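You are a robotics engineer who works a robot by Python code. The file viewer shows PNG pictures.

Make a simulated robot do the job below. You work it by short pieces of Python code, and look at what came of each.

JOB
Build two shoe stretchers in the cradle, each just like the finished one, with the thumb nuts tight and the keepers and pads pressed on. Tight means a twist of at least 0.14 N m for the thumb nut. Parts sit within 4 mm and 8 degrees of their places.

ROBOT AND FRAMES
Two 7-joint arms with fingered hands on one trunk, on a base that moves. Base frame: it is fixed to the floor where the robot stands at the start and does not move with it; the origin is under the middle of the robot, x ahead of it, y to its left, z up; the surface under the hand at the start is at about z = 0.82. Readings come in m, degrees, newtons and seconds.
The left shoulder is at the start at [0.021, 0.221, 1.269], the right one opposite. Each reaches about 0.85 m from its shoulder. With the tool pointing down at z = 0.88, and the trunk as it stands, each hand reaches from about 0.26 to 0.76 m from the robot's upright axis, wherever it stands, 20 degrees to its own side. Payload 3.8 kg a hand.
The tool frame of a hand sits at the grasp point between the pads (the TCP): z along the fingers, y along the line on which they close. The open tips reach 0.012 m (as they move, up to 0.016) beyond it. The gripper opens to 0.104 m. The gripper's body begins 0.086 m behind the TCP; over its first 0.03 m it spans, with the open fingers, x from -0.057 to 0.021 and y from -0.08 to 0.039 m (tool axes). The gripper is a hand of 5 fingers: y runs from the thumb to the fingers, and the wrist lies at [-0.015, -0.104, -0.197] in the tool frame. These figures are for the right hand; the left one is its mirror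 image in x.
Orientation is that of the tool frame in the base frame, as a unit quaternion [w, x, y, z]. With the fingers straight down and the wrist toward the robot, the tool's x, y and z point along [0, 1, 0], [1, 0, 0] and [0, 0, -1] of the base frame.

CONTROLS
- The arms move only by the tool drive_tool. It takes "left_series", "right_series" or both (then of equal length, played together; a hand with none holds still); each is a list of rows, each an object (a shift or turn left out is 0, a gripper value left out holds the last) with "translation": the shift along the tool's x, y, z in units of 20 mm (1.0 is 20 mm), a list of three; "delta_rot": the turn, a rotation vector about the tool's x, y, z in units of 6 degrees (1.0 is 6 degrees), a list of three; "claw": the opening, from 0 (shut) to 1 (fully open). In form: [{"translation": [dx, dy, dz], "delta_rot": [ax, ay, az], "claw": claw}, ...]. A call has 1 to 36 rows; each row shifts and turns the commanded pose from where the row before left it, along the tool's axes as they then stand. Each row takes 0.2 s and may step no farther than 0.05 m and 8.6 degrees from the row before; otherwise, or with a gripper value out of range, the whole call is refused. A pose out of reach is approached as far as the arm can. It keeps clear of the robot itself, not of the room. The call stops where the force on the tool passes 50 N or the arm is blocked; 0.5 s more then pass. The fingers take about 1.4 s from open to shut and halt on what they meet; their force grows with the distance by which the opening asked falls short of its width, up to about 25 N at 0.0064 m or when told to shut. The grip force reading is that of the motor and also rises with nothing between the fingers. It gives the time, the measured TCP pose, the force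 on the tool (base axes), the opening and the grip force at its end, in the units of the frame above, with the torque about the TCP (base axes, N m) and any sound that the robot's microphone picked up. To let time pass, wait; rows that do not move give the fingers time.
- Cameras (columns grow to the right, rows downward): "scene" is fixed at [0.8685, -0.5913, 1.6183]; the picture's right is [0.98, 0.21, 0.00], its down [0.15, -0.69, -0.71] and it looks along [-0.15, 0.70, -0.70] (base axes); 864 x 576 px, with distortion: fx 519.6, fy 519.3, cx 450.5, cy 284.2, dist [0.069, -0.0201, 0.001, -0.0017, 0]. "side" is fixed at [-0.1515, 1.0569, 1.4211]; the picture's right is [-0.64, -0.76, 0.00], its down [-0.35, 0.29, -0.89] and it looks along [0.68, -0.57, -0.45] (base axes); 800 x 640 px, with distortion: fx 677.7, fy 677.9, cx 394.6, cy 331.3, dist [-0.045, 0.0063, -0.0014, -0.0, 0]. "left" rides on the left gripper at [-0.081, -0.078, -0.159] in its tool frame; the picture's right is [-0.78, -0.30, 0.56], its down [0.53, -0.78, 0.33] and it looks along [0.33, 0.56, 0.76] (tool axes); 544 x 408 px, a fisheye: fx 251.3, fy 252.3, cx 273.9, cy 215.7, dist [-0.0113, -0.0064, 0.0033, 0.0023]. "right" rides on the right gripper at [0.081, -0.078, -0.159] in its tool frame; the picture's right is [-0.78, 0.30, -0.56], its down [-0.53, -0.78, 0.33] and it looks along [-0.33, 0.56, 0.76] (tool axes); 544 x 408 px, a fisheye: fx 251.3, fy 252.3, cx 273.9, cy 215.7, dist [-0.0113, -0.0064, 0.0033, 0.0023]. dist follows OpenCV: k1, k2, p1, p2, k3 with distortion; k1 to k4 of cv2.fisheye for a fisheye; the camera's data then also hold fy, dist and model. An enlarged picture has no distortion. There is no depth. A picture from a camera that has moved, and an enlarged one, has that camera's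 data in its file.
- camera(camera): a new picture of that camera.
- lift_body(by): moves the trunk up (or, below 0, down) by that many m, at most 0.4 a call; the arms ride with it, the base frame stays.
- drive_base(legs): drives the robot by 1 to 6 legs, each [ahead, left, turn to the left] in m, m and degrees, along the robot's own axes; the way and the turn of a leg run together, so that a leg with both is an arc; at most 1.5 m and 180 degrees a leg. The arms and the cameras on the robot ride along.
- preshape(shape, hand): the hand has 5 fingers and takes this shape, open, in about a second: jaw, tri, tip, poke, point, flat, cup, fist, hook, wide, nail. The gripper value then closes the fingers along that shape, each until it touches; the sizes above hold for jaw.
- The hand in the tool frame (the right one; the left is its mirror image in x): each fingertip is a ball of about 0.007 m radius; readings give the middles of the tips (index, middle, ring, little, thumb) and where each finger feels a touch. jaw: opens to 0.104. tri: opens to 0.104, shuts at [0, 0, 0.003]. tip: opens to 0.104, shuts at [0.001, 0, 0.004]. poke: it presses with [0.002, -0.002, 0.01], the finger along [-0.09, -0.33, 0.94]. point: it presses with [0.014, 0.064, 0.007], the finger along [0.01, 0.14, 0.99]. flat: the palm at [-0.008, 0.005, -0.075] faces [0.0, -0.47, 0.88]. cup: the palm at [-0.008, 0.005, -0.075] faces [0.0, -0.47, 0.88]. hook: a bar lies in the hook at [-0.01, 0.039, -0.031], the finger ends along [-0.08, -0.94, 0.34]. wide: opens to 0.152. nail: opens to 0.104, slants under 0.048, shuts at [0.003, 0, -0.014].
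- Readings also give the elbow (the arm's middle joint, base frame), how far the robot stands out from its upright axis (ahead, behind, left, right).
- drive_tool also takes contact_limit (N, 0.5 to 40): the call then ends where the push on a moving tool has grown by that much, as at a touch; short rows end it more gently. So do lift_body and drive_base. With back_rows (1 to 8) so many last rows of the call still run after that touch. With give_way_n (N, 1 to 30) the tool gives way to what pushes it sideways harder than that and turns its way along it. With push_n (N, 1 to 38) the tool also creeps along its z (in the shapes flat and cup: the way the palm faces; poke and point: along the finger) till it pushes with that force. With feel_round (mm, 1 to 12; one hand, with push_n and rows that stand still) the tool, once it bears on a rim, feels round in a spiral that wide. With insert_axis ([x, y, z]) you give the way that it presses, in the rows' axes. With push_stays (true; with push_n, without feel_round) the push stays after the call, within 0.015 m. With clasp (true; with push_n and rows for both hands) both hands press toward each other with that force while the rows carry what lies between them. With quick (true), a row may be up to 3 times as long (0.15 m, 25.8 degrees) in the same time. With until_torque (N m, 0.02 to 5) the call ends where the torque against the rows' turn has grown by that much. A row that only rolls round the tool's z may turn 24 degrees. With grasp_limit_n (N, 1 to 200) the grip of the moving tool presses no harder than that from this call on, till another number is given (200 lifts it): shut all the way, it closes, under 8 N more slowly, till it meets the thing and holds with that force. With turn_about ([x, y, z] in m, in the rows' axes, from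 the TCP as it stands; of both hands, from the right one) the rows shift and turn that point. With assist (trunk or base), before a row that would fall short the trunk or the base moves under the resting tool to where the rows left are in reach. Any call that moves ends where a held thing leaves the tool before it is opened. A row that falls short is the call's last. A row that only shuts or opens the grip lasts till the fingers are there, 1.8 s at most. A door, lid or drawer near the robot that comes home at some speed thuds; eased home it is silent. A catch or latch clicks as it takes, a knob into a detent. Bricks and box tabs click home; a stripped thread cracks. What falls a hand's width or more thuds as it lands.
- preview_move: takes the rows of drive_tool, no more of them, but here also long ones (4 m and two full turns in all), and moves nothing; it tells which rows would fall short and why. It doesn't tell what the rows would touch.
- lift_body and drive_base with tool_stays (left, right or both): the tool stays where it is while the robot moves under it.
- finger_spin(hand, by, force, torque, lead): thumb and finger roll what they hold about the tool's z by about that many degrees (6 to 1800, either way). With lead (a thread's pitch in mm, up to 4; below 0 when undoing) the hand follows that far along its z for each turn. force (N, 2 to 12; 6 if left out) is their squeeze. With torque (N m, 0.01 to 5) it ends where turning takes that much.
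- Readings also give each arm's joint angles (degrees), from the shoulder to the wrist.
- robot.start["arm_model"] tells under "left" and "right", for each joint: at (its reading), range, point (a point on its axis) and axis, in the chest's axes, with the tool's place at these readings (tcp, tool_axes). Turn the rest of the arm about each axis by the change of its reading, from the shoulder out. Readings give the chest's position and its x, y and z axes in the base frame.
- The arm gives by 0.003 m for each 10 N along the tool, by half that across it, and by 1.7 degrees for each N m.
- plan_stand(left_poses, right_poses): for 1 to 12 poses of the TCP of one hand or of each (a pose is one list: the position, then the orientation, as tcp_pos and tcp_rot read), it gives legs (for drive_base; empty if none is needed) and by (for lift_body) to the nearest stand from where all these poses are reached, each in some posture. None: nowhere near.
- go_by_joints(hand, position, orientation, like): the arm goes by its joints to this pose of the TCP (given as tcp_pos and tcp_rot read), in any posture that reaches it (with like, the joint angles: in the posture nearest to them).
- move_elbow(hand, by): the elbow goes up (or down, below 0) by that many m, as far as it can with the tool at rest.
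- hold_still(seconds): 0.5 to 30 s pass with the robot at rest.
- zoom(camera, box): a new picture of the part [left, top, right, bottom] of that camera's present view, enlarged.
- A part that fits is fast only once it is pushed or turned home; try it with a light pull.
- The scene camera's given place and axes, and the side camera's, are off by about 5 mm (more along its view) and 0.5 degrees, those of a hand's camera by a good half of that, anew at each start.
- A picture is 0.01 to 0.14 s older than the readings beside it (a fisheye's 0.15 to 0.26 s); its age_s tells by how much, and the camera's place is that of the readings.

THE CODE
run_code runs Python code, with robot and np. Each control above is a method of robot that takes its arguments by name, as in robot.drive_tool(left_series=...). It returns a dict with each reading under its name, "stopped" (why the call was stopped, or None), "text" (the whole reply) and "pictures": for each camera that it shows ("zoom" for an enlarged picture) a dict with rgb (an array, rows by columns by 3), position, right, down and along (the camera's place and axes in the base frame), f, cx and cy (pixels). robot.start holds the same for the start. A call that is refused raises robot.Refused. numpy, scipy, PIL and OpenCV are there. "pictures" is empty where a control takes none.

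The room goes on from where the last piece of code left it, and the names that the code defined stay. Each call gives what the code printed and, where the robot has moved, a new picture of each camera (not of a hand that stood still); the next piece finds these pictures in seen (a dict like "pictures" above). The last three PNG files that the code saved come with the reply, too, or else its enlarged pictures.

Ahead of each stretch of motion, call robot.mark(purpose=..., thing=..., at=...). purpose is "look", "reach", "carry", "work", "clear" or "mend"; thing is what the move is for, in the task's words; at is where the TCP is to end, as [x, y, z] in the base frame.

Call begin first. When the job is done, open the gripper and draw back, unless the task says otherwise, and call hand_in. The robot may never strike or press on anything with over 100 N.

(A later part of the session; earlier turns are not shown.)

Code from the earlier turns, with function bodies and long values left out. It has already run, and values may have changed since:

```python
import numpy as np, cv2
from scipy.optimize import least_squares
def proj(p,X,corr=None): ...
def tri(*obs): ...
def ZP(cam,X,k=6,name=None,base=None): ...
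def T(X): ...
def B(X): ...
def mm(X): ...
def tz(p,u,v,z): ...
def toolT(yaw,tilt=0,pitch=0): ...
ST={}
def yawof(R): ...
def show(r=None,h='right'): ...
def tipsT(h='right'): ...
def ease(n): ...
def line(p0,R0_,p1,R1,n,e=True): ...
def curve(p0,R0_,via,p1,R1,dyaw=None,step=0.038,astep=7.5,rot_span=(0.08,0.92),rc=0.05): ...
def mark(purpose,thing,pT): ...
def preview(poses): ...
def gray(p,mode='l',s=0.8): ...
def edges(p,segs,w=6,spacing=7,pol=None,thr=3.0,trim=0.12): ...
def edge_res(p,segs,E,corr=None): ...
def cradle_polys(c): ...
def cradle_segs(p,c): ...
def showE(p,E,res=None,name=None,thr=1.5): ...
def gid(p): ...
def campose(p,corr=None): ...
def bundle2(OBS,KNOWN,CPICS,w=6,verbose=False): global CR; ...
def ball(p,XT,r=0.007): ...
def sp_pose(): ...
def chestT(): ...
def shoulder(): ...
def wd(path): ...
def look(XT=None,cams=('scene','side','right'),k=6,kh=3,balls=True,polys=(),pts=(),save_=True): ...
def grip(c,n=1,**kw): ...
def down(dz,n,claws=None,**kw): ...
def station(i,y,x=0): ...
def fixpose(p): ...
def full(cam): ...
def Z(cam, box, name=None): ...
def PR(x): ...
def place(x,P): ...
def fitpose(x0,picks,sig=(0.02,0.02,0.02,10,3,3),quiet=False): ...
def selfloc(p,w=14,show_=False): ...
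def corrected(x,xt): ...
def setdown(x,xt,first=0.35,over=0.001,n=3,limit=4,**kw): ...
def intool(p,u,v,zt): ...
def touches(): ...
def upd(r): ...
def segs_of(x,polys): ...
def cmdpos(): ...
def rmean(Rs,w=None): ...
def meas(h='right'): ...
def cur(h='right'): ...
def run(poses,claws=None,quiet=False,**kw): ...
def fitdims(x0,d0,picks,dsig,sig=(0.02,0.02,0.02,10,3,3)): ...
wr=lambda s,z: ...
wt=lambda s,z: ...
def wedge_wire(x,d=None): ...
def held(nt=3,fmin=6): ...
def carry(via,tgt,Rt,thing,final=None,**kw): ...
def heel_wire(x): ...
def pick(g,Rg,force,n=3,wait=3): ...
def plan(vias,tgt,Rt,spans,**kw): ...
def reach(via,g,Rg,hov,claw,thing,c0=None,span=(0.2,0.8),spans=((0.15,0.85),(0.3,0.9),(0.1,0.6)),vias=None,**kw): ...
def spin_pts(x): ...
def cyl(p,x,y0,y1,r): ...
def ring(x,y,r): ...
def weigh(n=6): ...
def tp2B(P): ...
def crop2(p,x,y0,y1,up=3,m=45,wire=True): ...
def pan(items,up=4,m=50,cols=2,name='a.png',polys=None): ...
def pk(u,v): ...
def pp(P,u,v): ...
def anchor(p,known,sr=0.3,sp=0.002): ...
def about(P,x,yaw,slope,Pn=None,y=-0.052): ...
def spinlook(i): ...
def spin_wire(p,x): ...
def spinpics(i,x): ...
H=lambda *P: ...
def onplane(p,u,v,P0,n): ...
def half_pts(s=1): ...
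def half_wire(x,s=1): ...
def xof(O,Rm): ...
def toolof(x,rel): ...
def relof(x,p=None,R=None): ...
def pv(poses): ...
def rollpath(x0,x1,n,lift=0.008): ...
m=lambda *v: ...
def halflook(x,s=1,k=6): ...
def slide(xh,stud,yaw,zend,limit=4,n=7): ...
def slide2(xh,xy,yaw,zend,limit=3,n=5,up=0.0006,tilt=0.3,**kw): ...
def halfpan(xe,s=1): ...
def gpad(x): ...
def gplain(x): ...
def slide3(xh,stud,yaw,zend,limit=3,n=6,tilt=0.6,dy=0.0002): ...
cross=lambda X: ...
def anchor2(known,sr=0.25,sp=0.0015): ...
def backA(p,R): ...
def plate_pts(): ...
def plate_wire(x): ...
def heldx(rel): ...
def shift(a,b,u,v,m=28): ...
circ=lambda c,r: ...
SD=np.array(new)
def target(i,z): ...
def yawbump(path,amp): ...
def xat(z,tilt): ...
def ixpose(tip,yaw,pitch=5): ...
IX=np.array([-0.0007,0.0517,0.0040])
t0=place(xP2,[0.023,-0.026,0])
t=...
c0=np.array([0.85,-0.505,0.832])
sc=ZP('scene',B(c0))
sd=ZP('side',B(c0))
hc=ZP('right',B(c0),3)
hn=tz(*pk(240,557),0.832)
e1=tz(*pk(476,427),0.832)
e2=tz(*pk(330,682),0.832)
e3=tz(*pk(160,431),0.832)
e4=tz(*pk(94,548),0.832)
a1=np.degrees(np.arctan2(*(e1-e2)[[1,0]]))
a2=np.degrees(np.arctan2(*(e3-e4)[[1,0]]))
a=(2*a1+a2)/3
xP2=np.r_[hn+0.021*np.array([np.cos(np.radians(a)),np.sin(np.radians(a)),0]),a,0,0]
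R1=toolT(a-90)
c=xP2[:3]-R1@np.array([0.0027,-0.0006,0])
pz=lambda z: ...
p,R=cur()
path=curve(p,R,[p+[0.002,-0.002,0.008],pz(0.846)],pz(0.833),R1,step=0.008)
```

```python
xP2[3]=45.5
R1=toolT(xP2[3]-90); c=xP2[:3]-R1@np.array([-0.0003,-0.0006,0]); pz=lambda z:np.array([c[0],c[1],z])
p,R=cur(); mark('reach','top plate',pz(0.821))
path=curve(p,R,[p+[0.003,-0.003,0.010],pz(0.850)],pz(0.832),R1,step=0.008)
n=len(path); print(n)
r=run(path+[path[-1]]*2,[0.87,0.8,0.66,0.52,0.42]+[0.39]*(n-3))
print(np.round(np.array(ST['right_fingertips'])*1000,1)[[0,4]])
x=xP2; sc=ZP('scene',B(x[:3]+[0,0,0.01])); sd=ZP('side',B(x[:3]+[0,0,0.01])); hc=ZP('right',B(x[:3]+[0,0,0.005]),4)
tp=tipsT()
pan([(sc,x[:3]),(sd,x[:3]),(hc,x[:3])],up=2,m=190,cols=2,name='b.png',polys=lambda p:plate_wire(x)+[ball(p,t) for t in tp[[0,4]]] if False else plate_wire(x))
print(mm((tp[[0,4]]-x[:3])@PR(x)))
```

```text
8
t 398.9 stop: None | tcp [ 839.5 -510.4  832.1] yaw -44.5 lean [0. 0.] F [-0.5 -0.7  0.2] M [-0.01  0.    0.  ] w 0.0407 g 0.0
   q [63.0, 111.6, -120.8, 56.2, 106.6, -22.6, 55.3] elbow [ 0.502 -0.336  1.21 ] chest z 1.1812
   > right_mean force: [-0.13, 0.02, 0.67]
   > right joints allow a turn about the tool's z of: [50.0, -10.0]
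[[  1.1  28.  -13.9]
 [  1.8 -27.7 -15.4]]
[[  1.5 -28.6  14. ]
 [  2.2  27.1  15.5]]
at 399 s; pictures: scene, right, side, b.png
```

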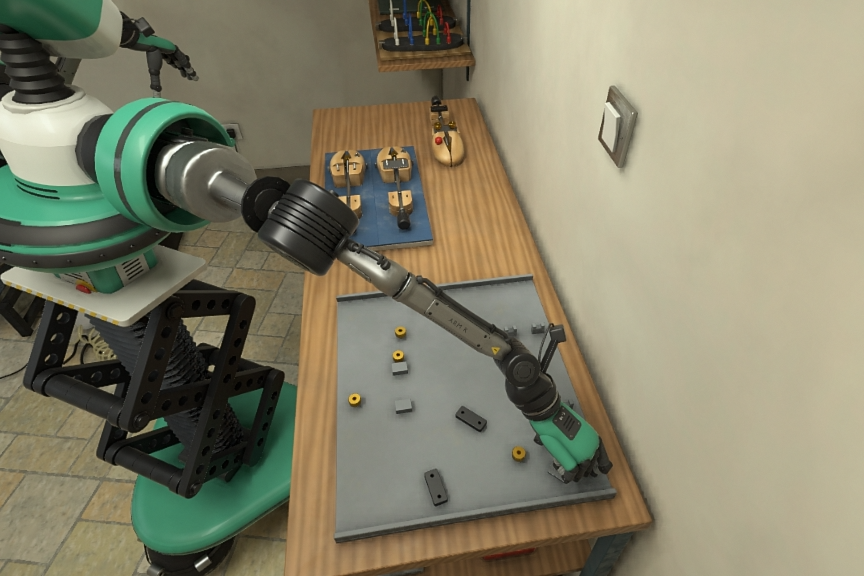

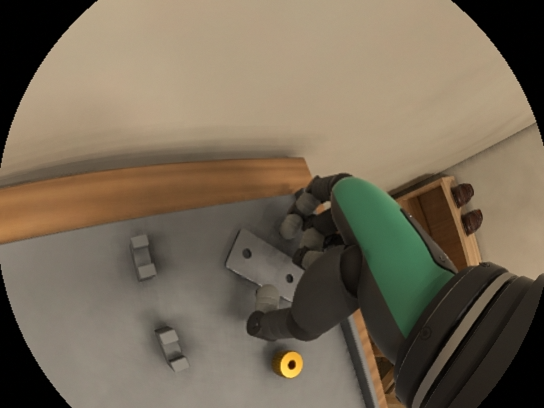

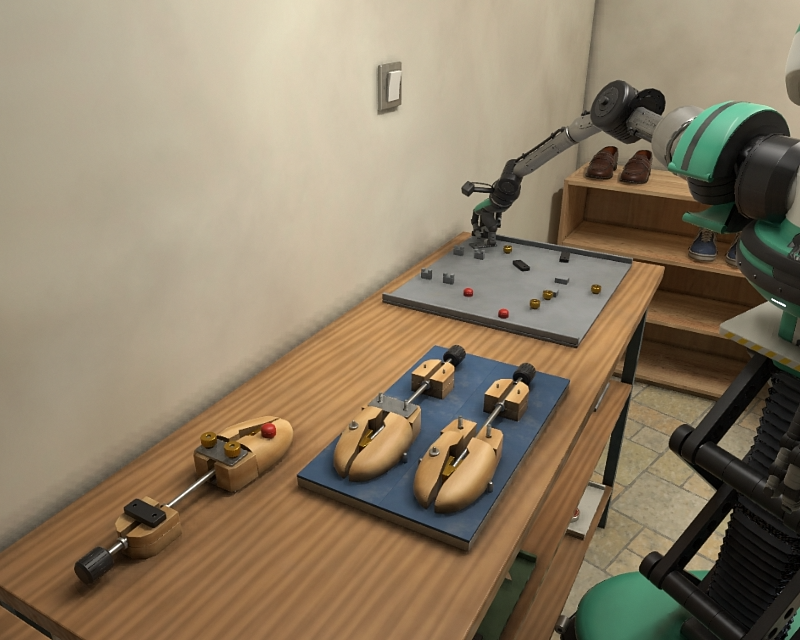

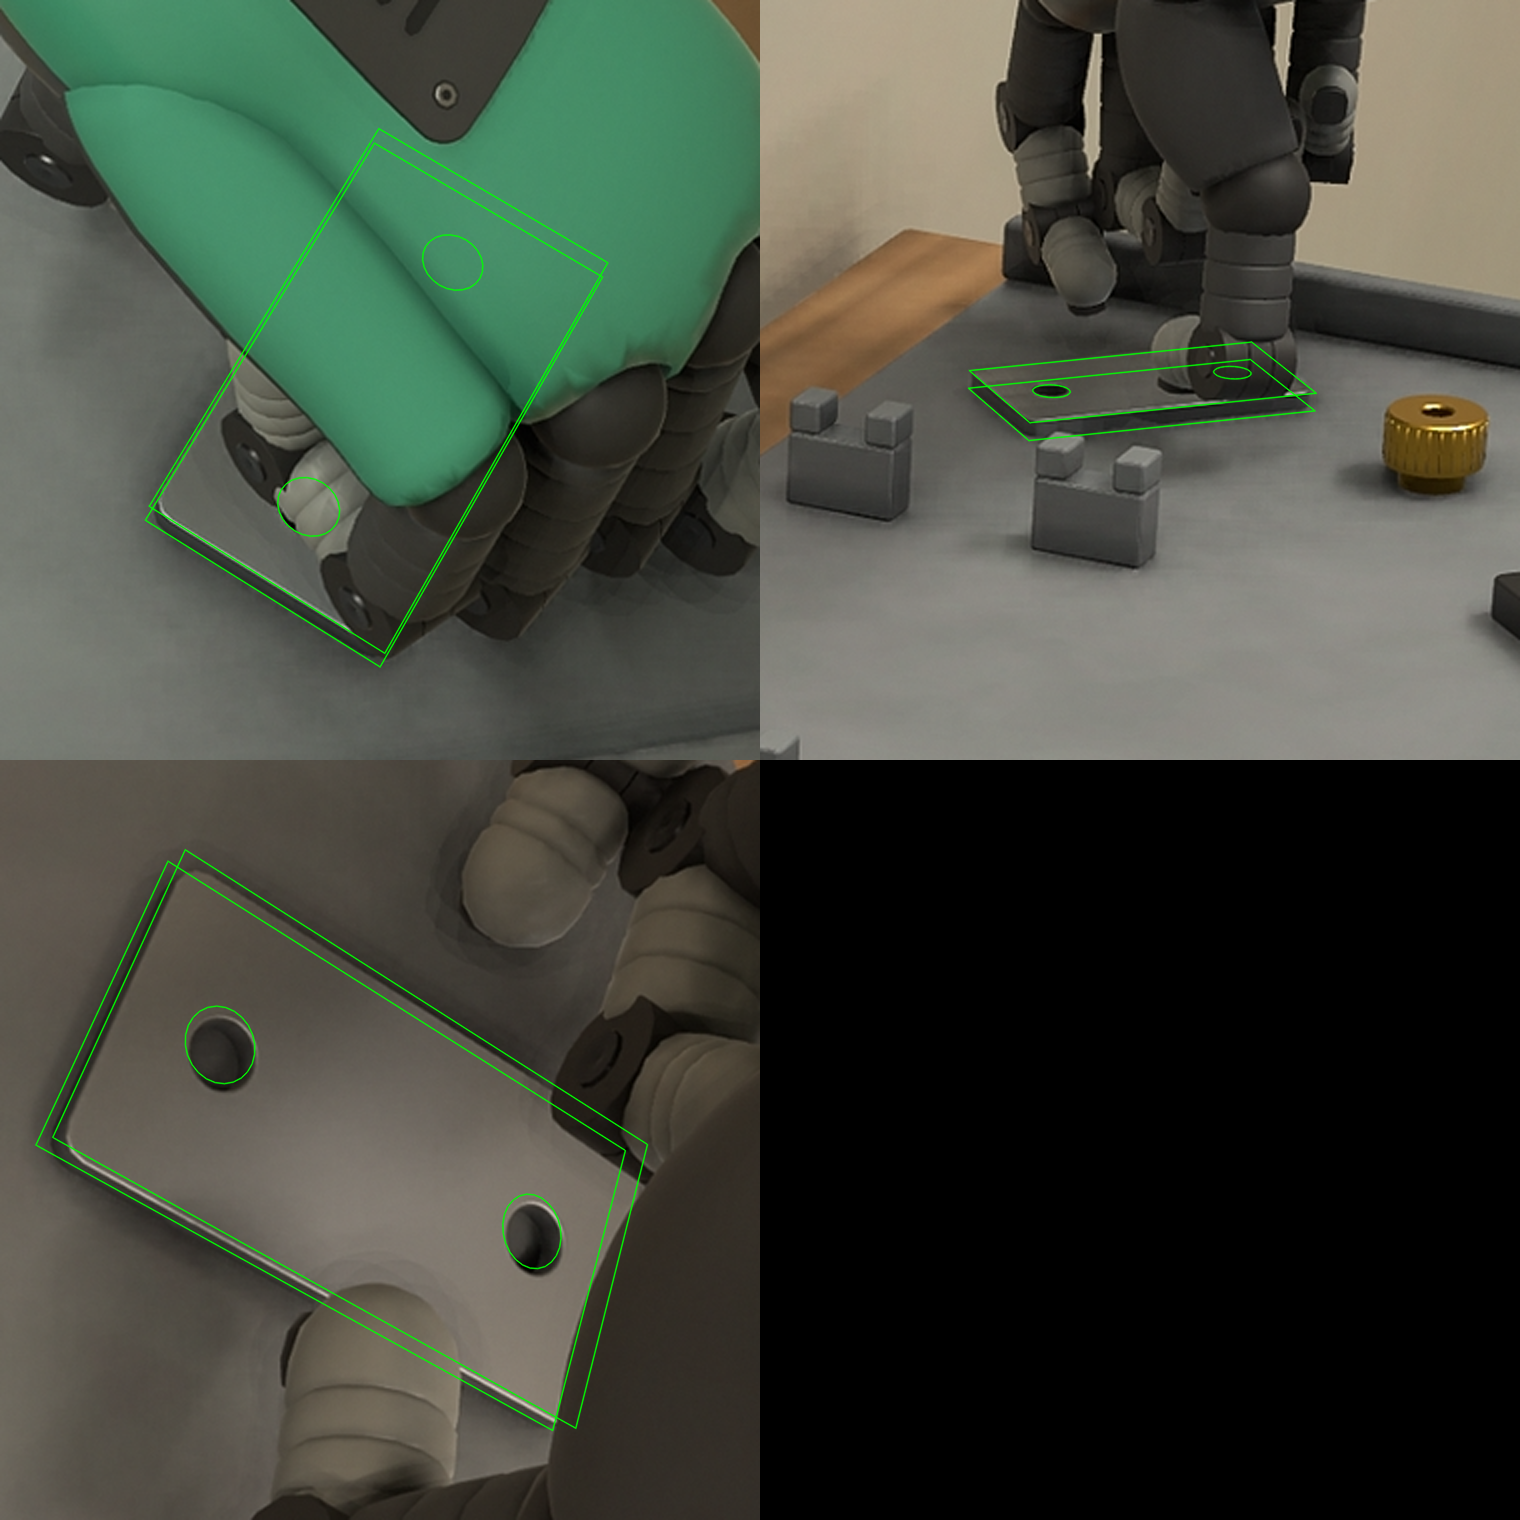

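```python
R=toolT(xP2[3]-90,0,-1.5); c=xP2[:3]-R1@np.array([0.0,-0.0003,0]); pz=lambda z:np.array([c[0],c[1],z])
r=run([(pz(z),R) for z in (0.8275,0.824,0.8215,0.820)],[0.39]*4,contact_limit=2.5)
p,R=cur()
r=run([(p,R)]*2,[0.39]*2,push_n=3,quiet=True); show(r)
p,R=cur()
r=run([(p,R)]*2,[0,0],push_n=3,grasp_limit_n=5)
tch=r.get('right_touch')
if tch and tch[0] is not None and tch[4] is not None and 0.025<r['right_gripper_width']<0.033:
    p,R=cur(); r=run([(p,R)]*2,[0,0],push_n=4,grasp_limit_n=14)
    p,R=cur(); relP=relof(xP2)
    mark('carry','top plate',[0.514,0.324,0.878])
    r=run([(p+[0,0,0.004],R),(p+[0,0,0.009],R),(p+[0,0,0.011],R),(p+[0,0,0.011],R),(p+[0,0,0.011],R)])
    x=heldx(relP)
print(np.round(np.array(ST['right_fingertips'])*1000,1)[[0,4]])
sc=ZP('scene',B(x[:3]+[0,0,0.01])); sd=ZP('side',B(x[:3]+[0,0,0.01])); hc=ZP('right',B(x[:3]+[0,0,0.005]),4)
tp=tipsT(); pan([(sd,tp[0]),(sd,tp[4])],up=6,m=60,cols=2,name='a.png')
pan([(sc,x[:3]),(sd,x[:3]),(hc,x[:3])],up=2,m=190,cols=2,name='b.png',polys=plate_wire(x))
```

```text
t 399.9 stop: None | tcp [ 839.  -510.6  820.7] yaw -44.5 lean [-1.5 -0. ] F [0.4 0.5 1.5] M [0.03 0.02 0.04] w 0.0409 g 0.1
   q [59.3, 109.9, -122.1, 57.3, 103.5, -18.5, 62.6] elbow [ 0.509 -0.33   1.21 ] chest z 1.1812
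   > right_touch: [-, -, -, -, [-0.0015, -0.0276, -0.0064]]
   > right joints allow a turn about the tool's z of: [50.0, -10.0]
t 400.5 stop: None | tcp [ 839.2 -510.4  821.6] yaw -44.5 lean [-1.5  0. ] F [-0.3  0.4  2.5] M [0.07 0.05 0.02] w 0.0409 g 0.0
   q [59.6, 109.8, -122.2, 57.2, 103.7, -18.5, 62.3] elbow [ 0.509 -0.33   1.21 ] chest z 1.1812
   > right_mean force: [0.09, -0.29, 2.49]
   > right_touch: [-, -, -, -, [-0.0004, -0.0289, -0.0068]]
   > right joints allow a turn about the tool's z of: [50.0, -10.0]
t 401.4 stop: None | tcp [ 838.9 -510.3  821.7] yaw -44.4 lean [-1.5  0. ] F [ 0.3 -0.7  0.7] M [0.   0.01 0.01] w 0.0293 g 5.1
   q [59.4, 109.8, -122.2, 57.3, 103.6, -18.5, 62.6] elbow [ 0.509 -0.33   1.21 ] chest z 1.1803
   > right_mean force: [-0.52, -0.09, 2.56]
   > right_touch: [[0.0013, 0.0158, -0.0096], -, -, -, [0.0012, -0.0202, -0.0092]]
   > right joints allow a turn about the tool's z of: [50.0, -10.0]
t 402.3 stop: None | tcp [ 839.2 -510.4  821.7] yaw -44.4 lean [-1.5  0. ] F [-0.5  0.5  3.8] M [0.08 0.01 0.01] w 0.0287 g 11.2
   q [59.3, 109.8, -122.1, 57.3, 103.5, -18.5, 62.6] elbow [ 0.509 -0.33   1.21 ] chest z 1.1802
   > right_mean force: [-0.98, 0.08, 4.19]
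   > right_touch: [[-0.0009, 0.0156, -0.0095], -, -, -, [-0.0008, -0.0183, -0.0076]]
   > right joints allow a turn about the tool's z of: [50.0, -10.0]
t 403.5 stop: None | tcp [ 839.5 -509.8  832.1] yaw -44.4 lean [-1.5  0. ] F [ 0.8 -0.7 -0.3] M [-0.02 -0.03  0.02] w 0.0277 g 13.8
   q [58.4, 111.1, -119.8, 58.3, 102.6, -19.5, 62.4] elbow [ 0.507 -0.329  1.216] chest z 1.1803
   > right_mean force: [-0.15, -0.1, -0.59]
   > right_touch: [[-0.0013, 0.0159, -0.0072], -, -, -, [-0.0016, -0.0182, -0.0074]]
   > right joints allow a turn about the tool's z of: [50.0, -10.0]
[[  1.4  21.2 -12.6]
 [  1.4 -23.7 -14.9]]
at 404 s; pictures: scene, right, side, a.png, b.png
```

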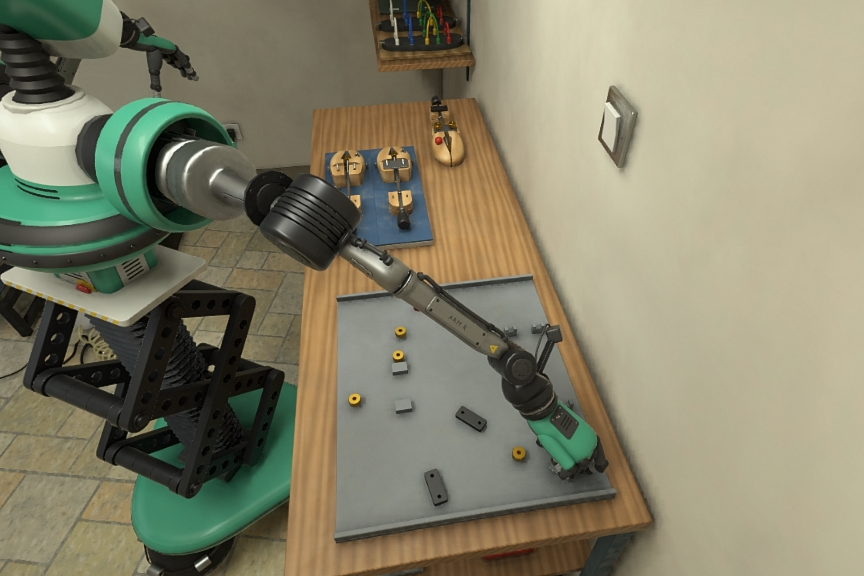

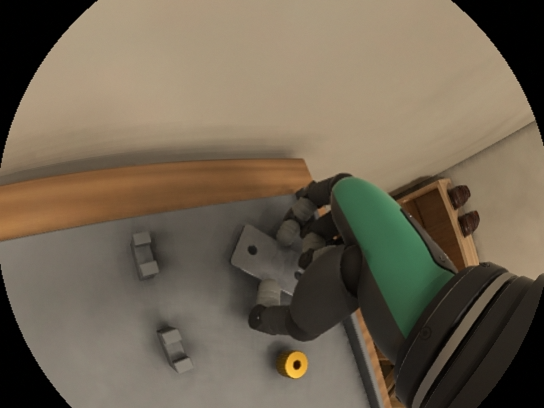

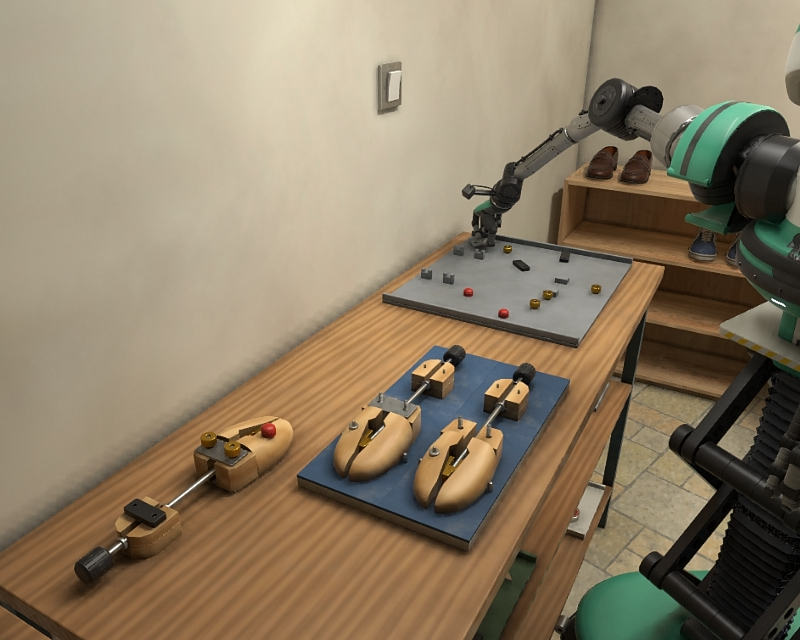

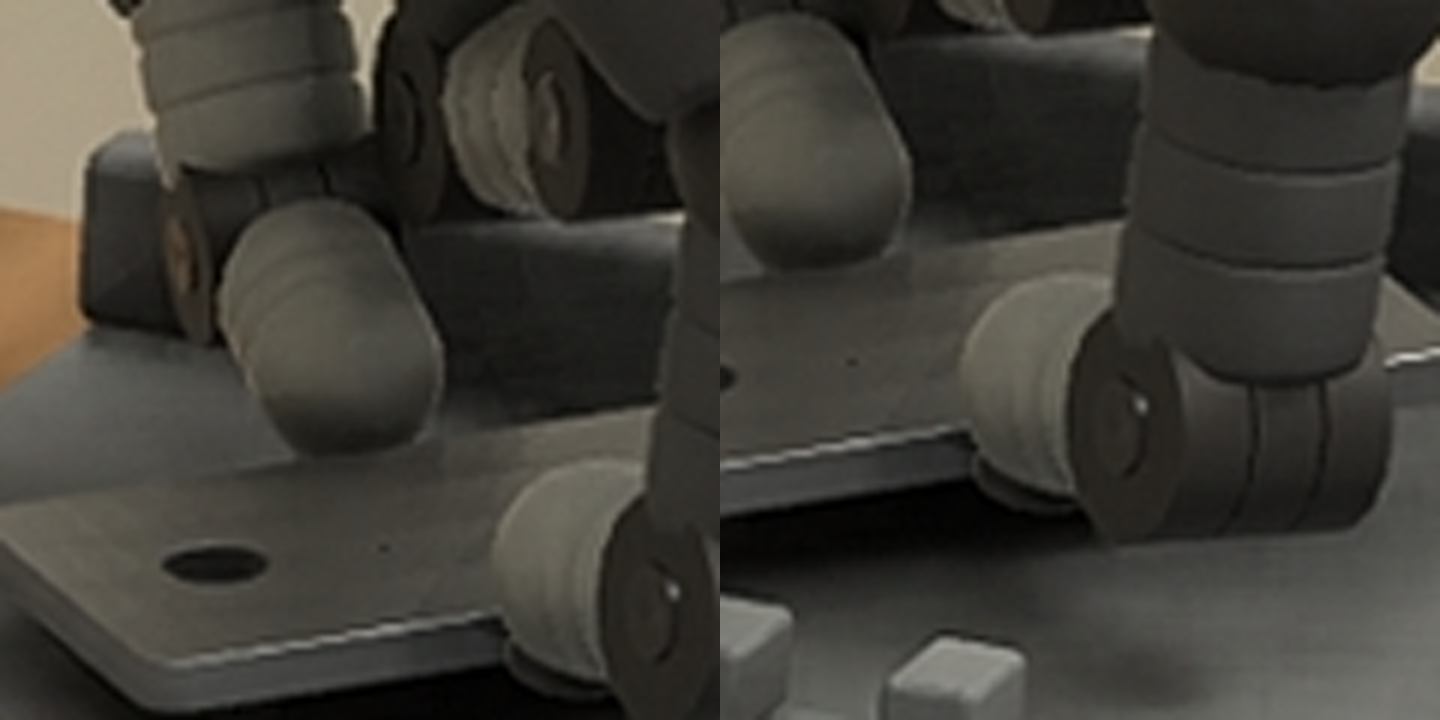

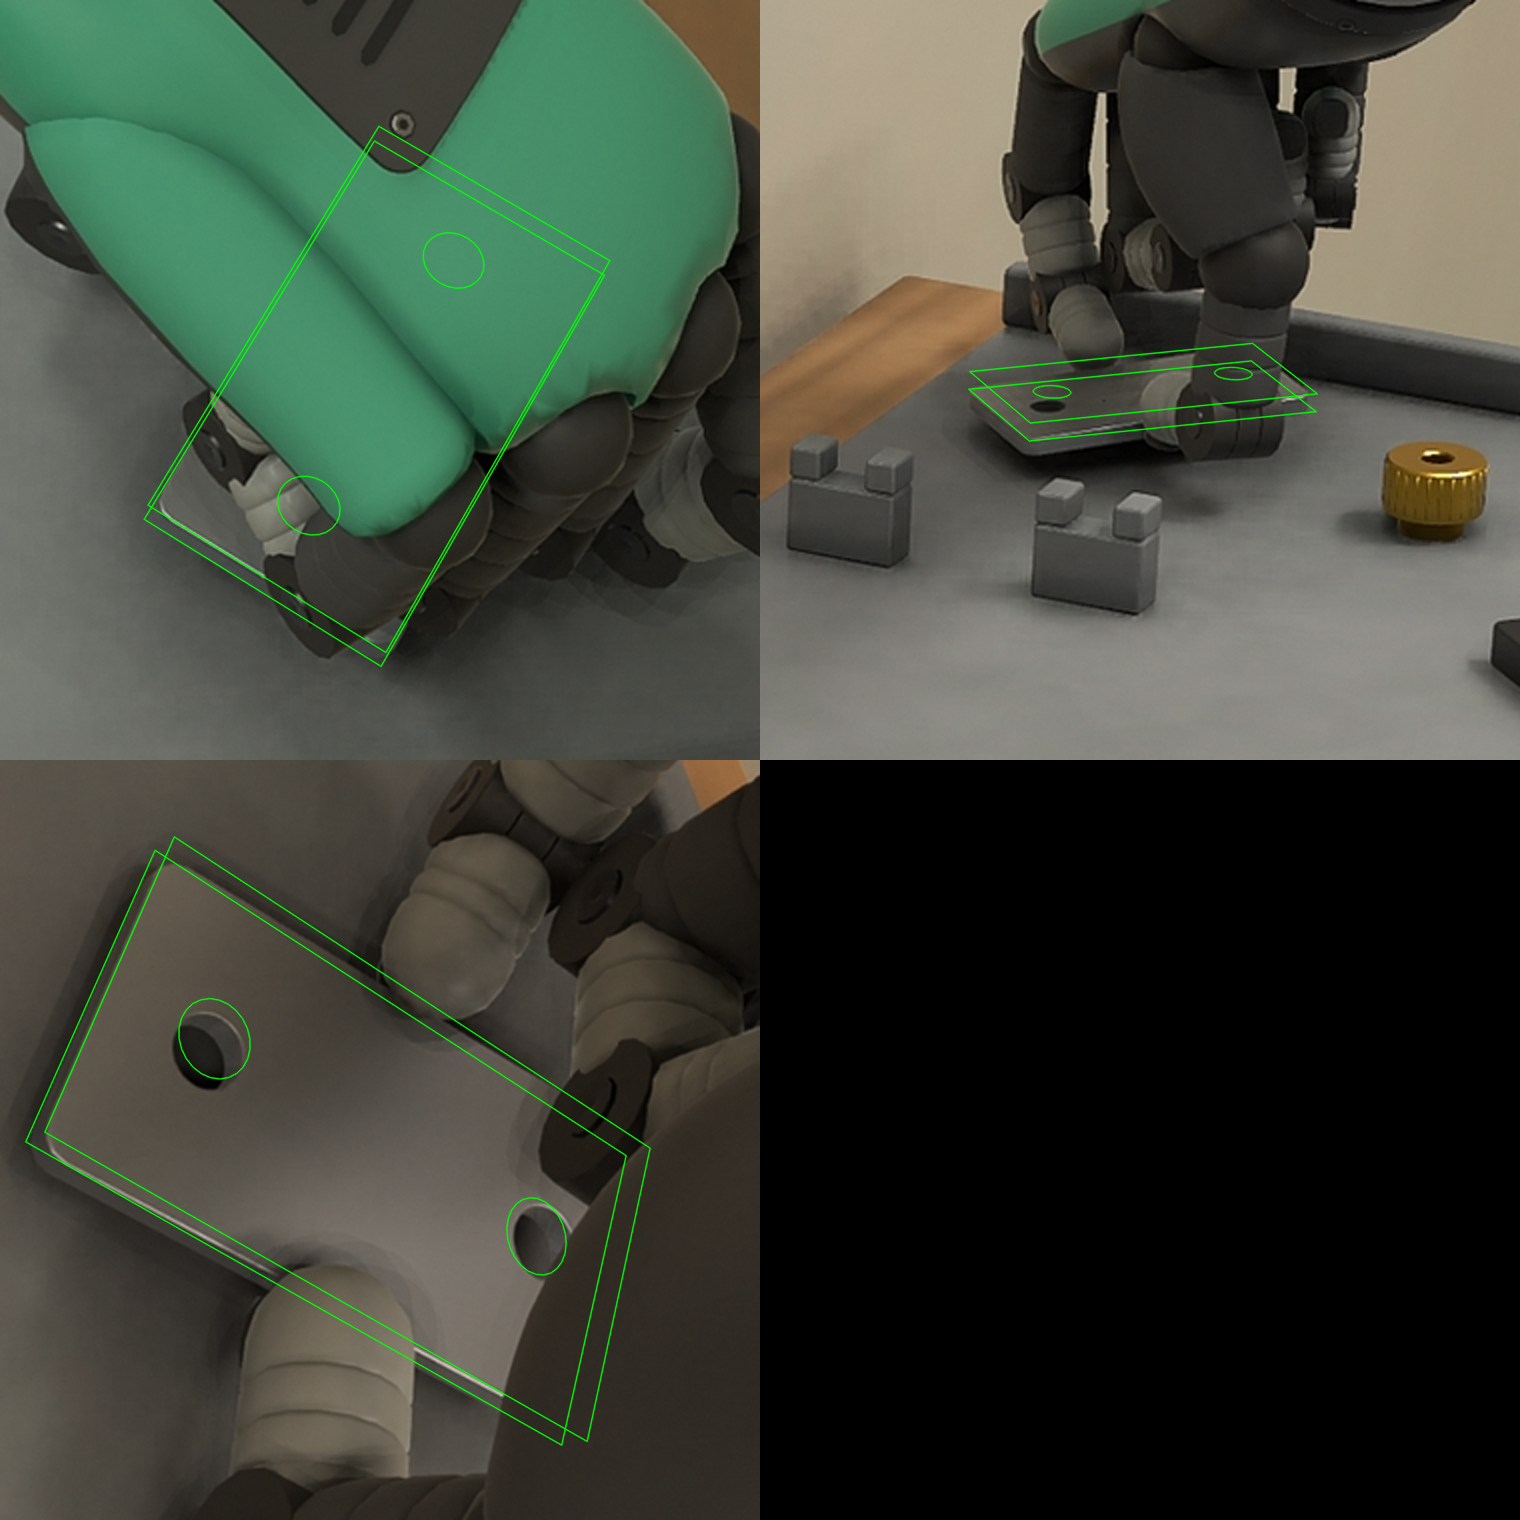

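```python
xs=np.r_[x[:3]-[0,0,0.002],x[3],0,0]; relP=relof(xs); p,R=cur()
print(mm(R.T@(xs[:3]-p)))
mid=(SD[0]+SD[1])/2
xt=np.r_[mid[:2],0.909,180.1,0,0]
p1,R1=toolof(xt,relP); print(mm(p1),yawof(R1))
via=[[0.833,-0.495,0.885],[0.73,-0.22,0.908],[0.62,0.12,0.912],[p1[0]+0.008,0.295,0.912]]
path=curve(p,R,via,p1,R1,dyaw=134.5,step=0.033,astep=6,rc=0.09,rot_span=(0.06,0.9))
print(len(path),wd(path))
if pv(path+[(p1-[0,0,0.025],R1)]):
    r=run(path+[path[-1]]*2)
x=heldx(relP); sc=ZP('scene',B(x[:3])); sd=ZP('side',B(x[:3])); hc=ZP('right',B(x[:3]+[0,0,0.005]),4)
pan([(sc,x[:3]),(sd,x[:3]),(hc,x[:3])],up=2,m=190,cols=2,name='b.png',polys=plate_wire(x)+[circ(s,0.002) for s in SD])
```

```text
[-0.3 -0.1 -8.3]
[512.9 322.  900.7] 90.1708157869123
36 [0.56 0.56 0.54 0.53 0.51 0.49 0.48 0.46 0.44 0.42 0.4  0.38 0.37 0.35 0.34 0.32 0.31 0.31 0.3  0.3  0.3  0.3  0.3  0.31 0.31 0.32 0.33 0.34 0.35 0.36 0.37
 0.38 0.39 0.39 0.4  0.41]
preview(19): every row is in reach
t 411.8 stop: None | tcp [512.5 322.4 900. ] yaw 90.0 lean [-1.6  0.1] F [-0.9 -0.8 -0.6] M [-0.01  0.04 -0.04] w 0.0277 g 14.6
   q [39.8, 45.9, -34.4, 109.2, 52.5, -69.2, 8.2] elbow [ 0.547 -0.109  1.008] chest z 1.1802
   > right_mean force: [0.18, -0.12, -0.66]
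   > right_touch: [[-0.0024, 0.0167, -0.0071], -, -, -, [-0.0022, -0.0172, -0.0064]]
   > right joints allow a turn about the tool's z of: [80.0, -170.0]
at 412 s; pictures: scene, right, side, b.png
```

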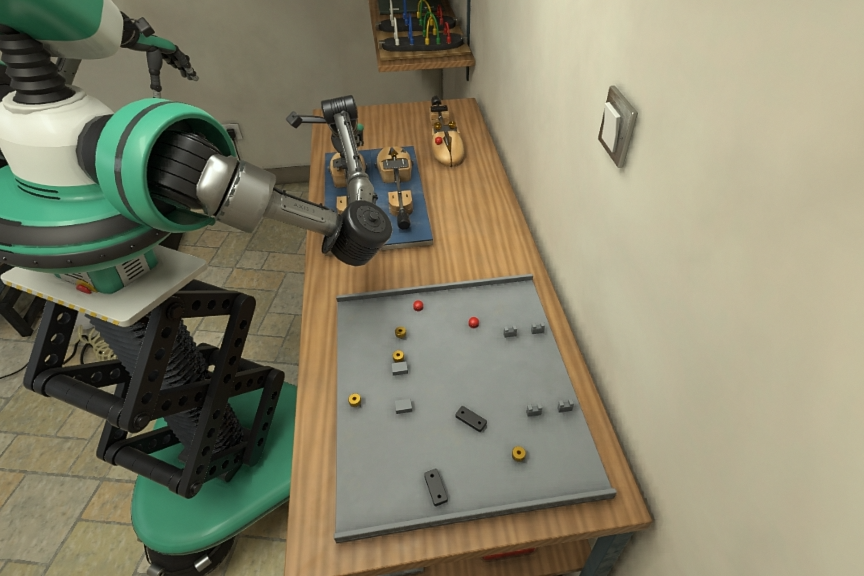

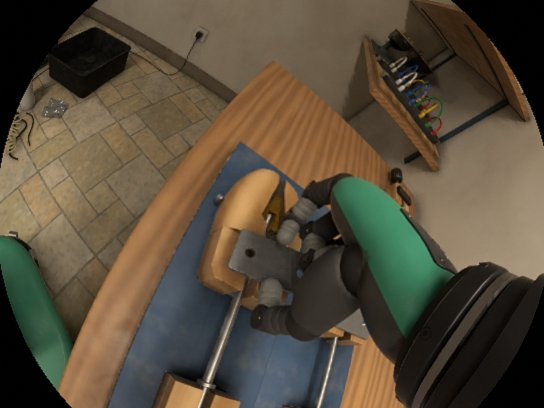

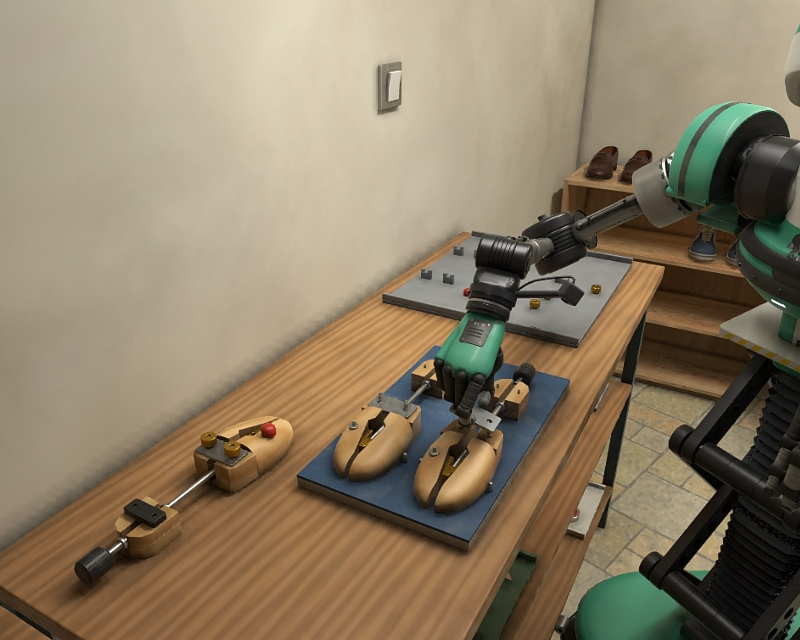

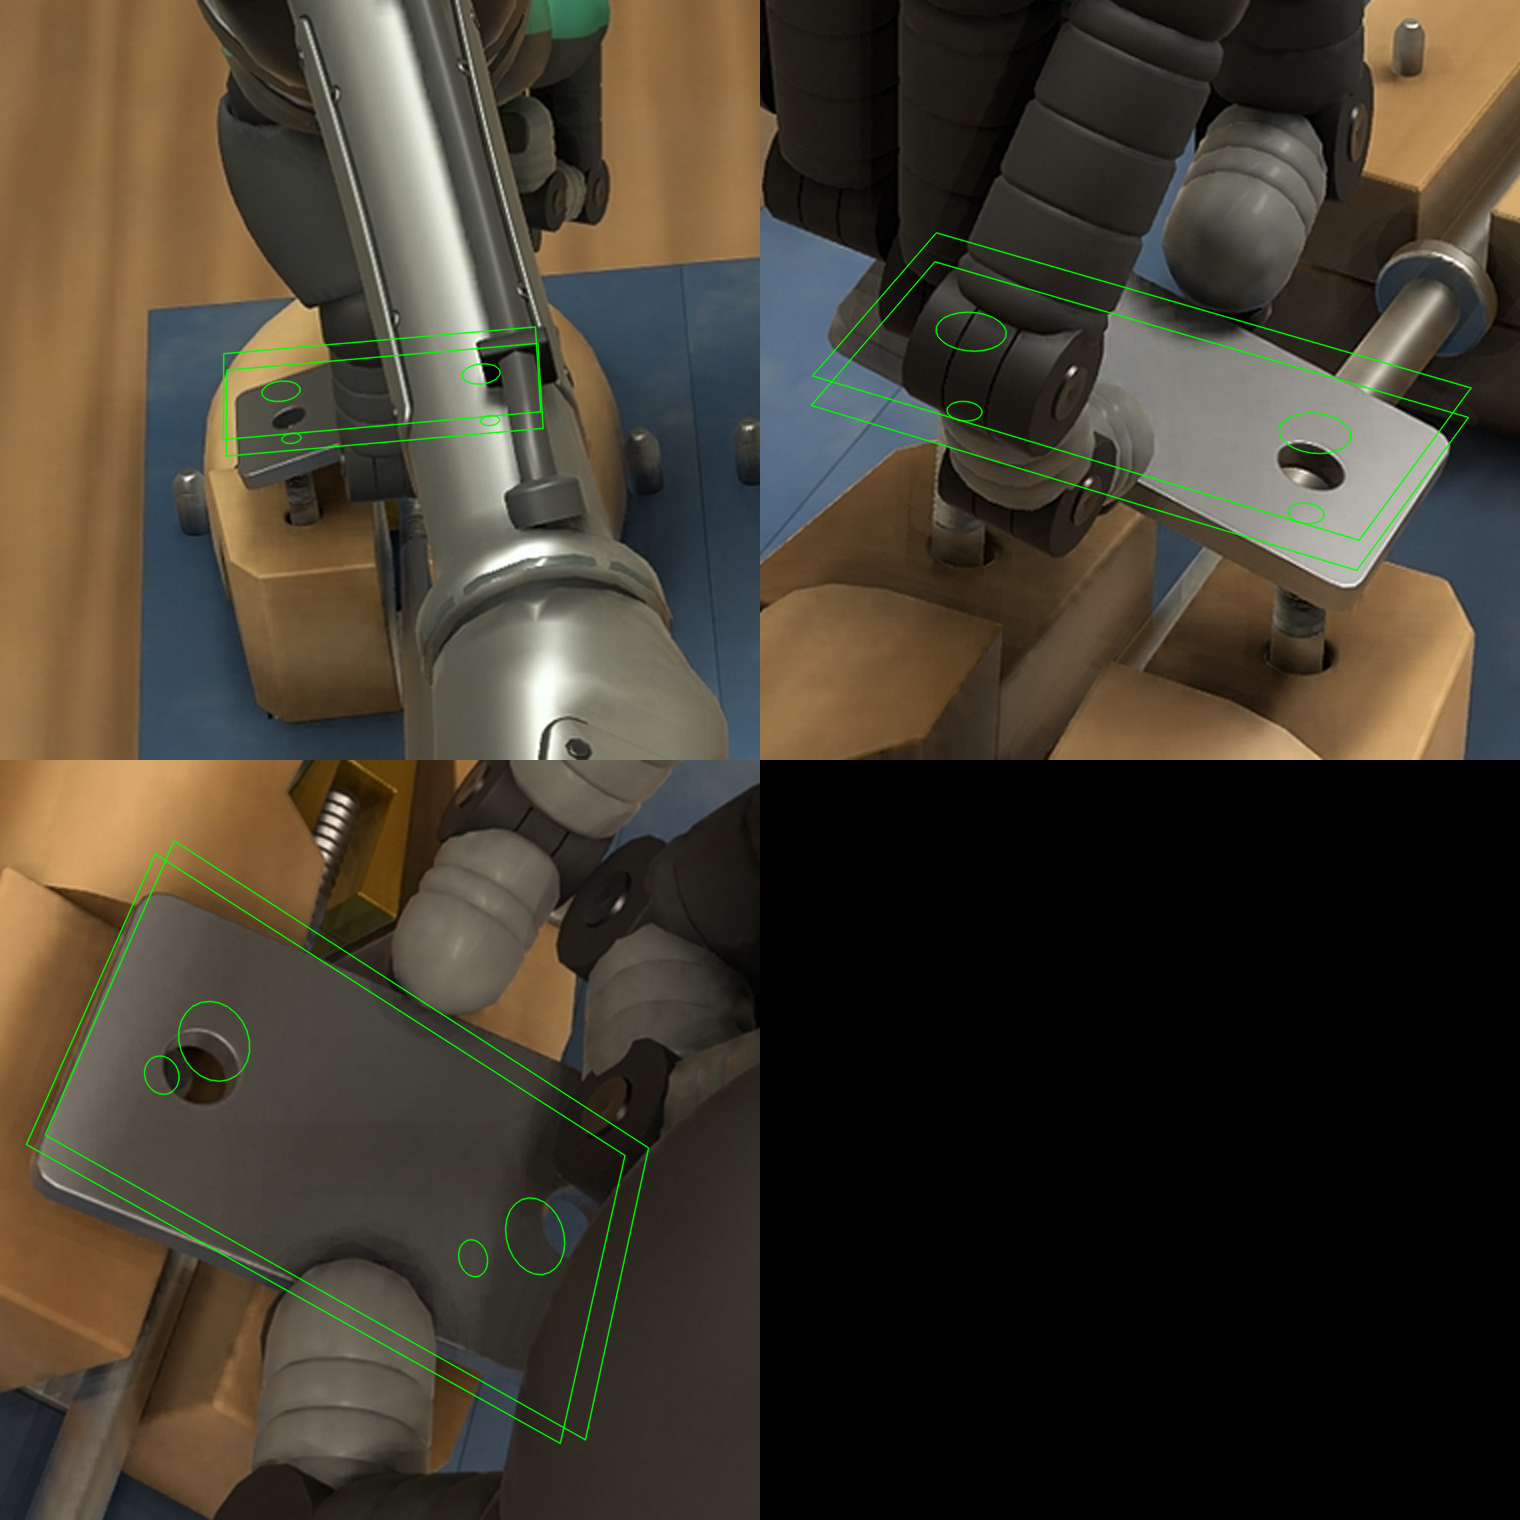

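```python
pk1=[pp([-0.021,0,0],289,418),pp([-0.021,0,0],1311,465)]
Hn=T(tri(pk(289,418),pk(1311,465))[0]); print('near hole',mm(Hn),mm(Hn-SD[0]))
hn_px=pk(202,1066); hf_px=pk(570,1222)
ed=[pk(1140,480),pk(1330,583),pk(1130,283),pk(1430,424)]
anchor2([(Hn,*hn_px)])
x0=np.r_[x[:3],0,0,-13]
def res(z):
    out=[proj(p_,B(place(z,P)))-[u,v] for p_,P,u,v in pk1+[(hn_px[0],[-0.021,0,0],*hn_px[1:]),(hf_px[0],[0.021,0,0],*hf_px[1:])]]
    for (p_,u,v),sy in zip(ed,(1,1,-1,-1)):
        a,b=proj(p_,B(place(z,[[-0.03,sy*0.0165,0],[0.03,sy*0.0165,0]]))); n=np.array([b[1]-a[1],a[0]-b[0]]); n/=np.linalg.norm(n); out.append([0.5*(np.array([u,v])-a)@n])
    out.append((z-x0)/[.02,.02,.02,5,3,30]); return np.concatenate(out)
s=least_squares(res,x0,x_scale=[.001]*3+[1]*3); xs=s.x; print(mm(xs[:3]),np.round(xs[3:],2),np.round(s.fun[:-6],1))
for sg,k in((-1,0),(1,1)): print('hole-stud top',mm(place(xs,[sg*0.021,0,0])-SD[k]),'bottom',mm(place(xs,[sg*0.021,0,-0.004])-SD[k]))
pan([(sc,x[:3]),(sd,x[:3]),(hc,x[:3])],up=2,m=190,cols=2,name='b.png',polys=plate_wire(xs)+[circ(s,0.002) for s in SD])
```

```text
near hole [492.6 320.3 902.7] [ 0.4 -1.3  5.6]
anchor [-0.05 -0.1   0.01] [-1.2  0.6 -0.2] res [-0.1  0.1]
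[513.  321.1 907.4] [  1.87  -0.38 -13.14] [-0.1  0.1 -0.4  0.3 -0.2 -0.1  0.   0.  -0.8  1.3  0.7 -0.3]
hole-stud top [ 0.4 -1.3  5.5] bottom [ 1.3 -1.3  1.6]
hole-stud top [-0.7  0.  15.1] bottom [ 0.2  0.  11.2]
at 412 s; pictures: b.png
```

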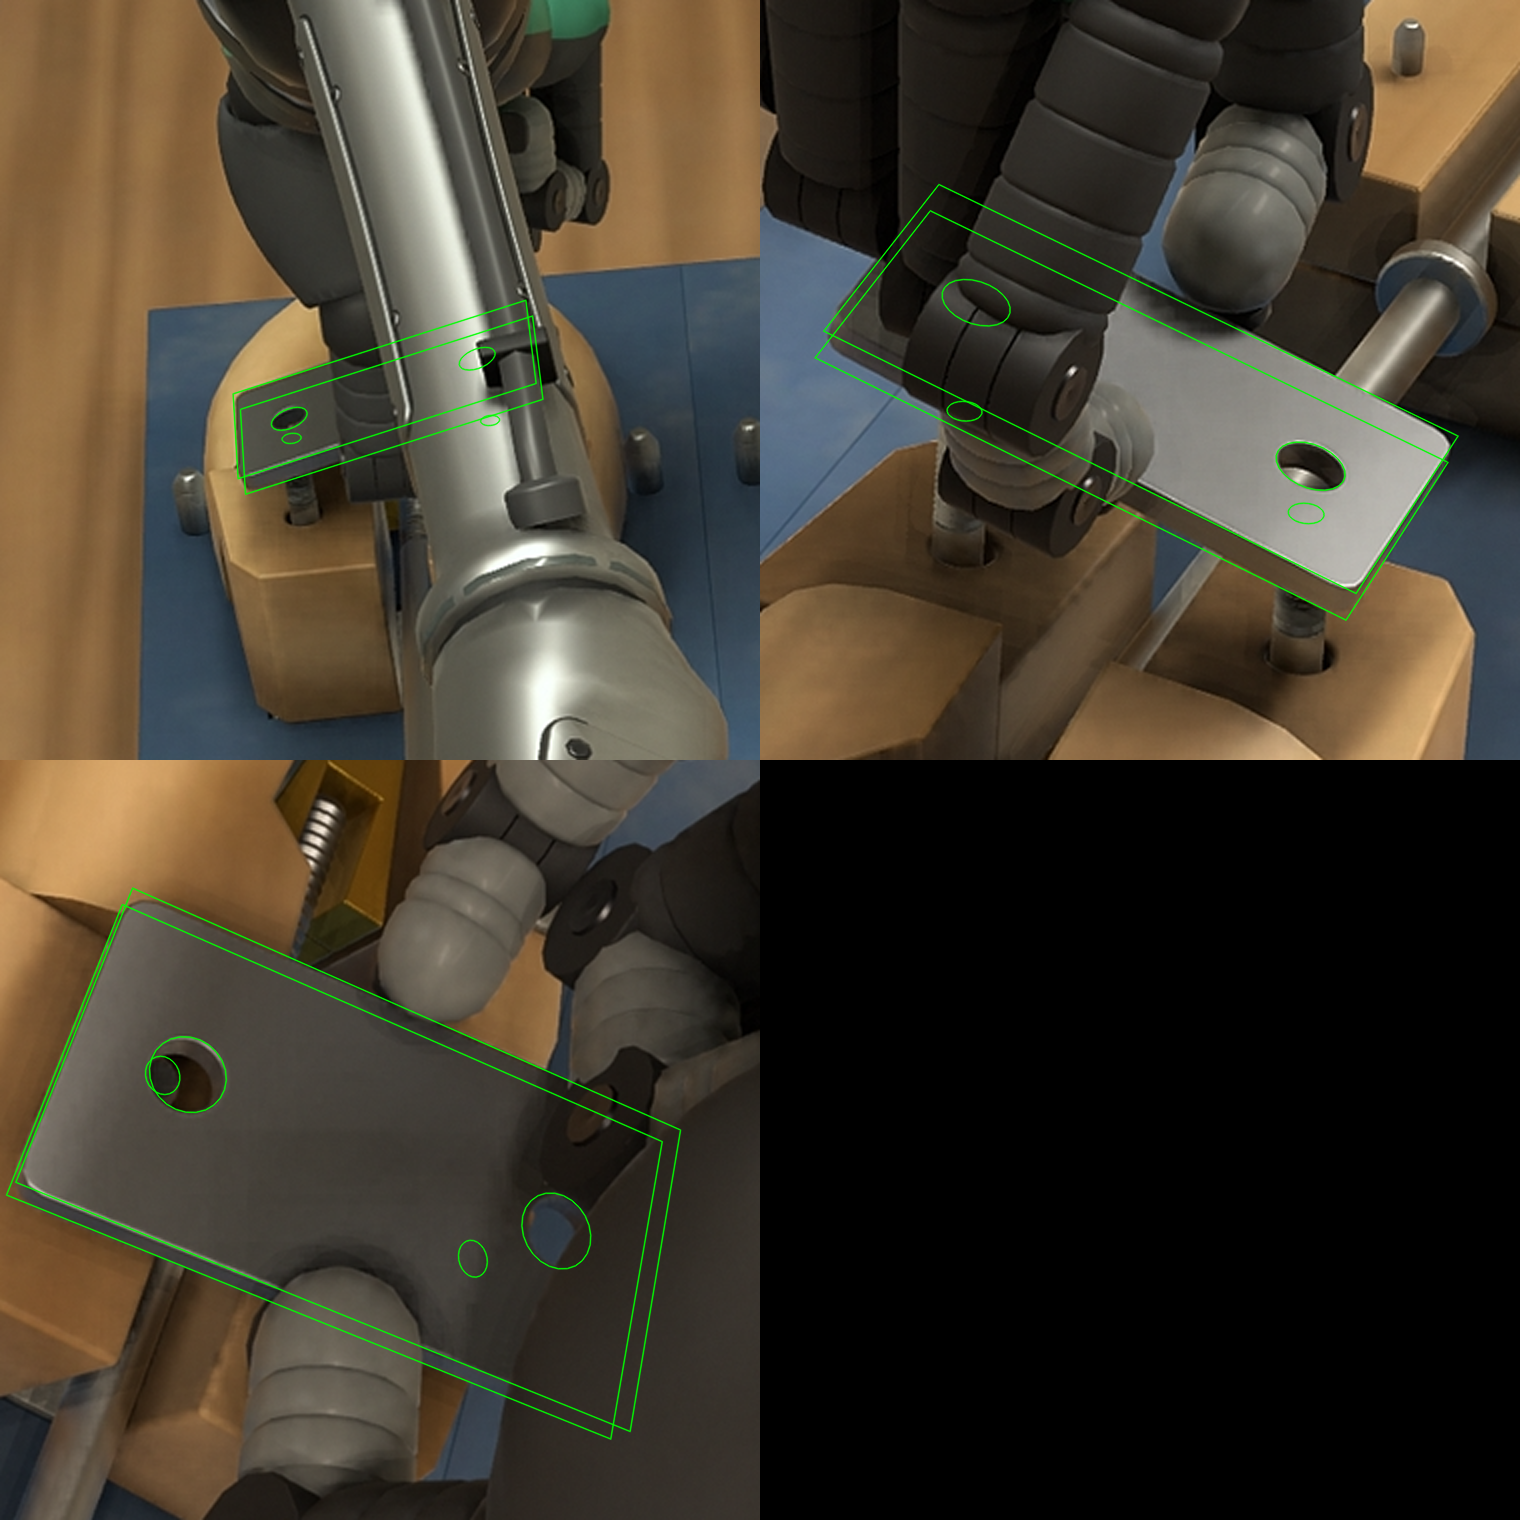

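```python
relP=relof(xs); mid=(SD[0]+SD[1])/2
def xat(z,tilt): return np.r_[mid[0]+0.002*np.sin(np.radians(tilt))-0.0004,mid[1],z,0.1,0,tilt]
path=[toolof(xat(z,t),relP) for z,t in [(0.9065,-11),(0.904,-8.5),(0.9005,-6.5),(0.897,-6),(0.893,-6),(0.889,-6),(0.8855,-6)]]
r=run(path,contact_limit=2.5)
upd(robot.hold_still(seconds=0.5))
x=heldx(relP); print(mm(x[:3]),x[3:])
sc=ZP('scene',B(x[:3])); sd=ZP('side',B(x[:3])); hc=ZP('right',B(x[:3]+[0,0,0.005]),4)
pan([(sd,x[:3]),(hc,x[:3])],up=2,m=190,cols=2,name='b.png',polys=plate_wire(x)+[circ(s,0.002) for s in SD])
pan([(sd,SD[0]-[0,0,0.008]),(hc,SD[0]-[0,0,0.008]),(hc,SD[1]-[0,0,0.008]),(sc,SD[0]-[0,0,0.008])],up=6,m=55,cols=2,name='a.png')
```

```text
t 413.6 stop: None | tcp [511.4 323.1 877.8] yaw 88.1 lean [-1.7  7.2] F [ 0.1 -0.4 -1.4] M [ 0.03  0.05 -0.03] w 0.0277 g 14.0
   q [36.9, 45.1, -32.6, 105.2, 57.2, -65.6, 7.2] elbow [ 0.54  -0.112  1.002] chest z 1.1802
   > right_touch: [[-0.002, 0.0171, -0.0072], -, -, -, [-0.0032, -0.0171, -0.0074]]
   > right joints allow a turn about the tool's z of: [160.0, -170.0]
[512.8 321.7 885.1] [ 0.1014  0.0008 -6.0109]
at 414 s; pictures: scene, right, side, b.png, a.png
```

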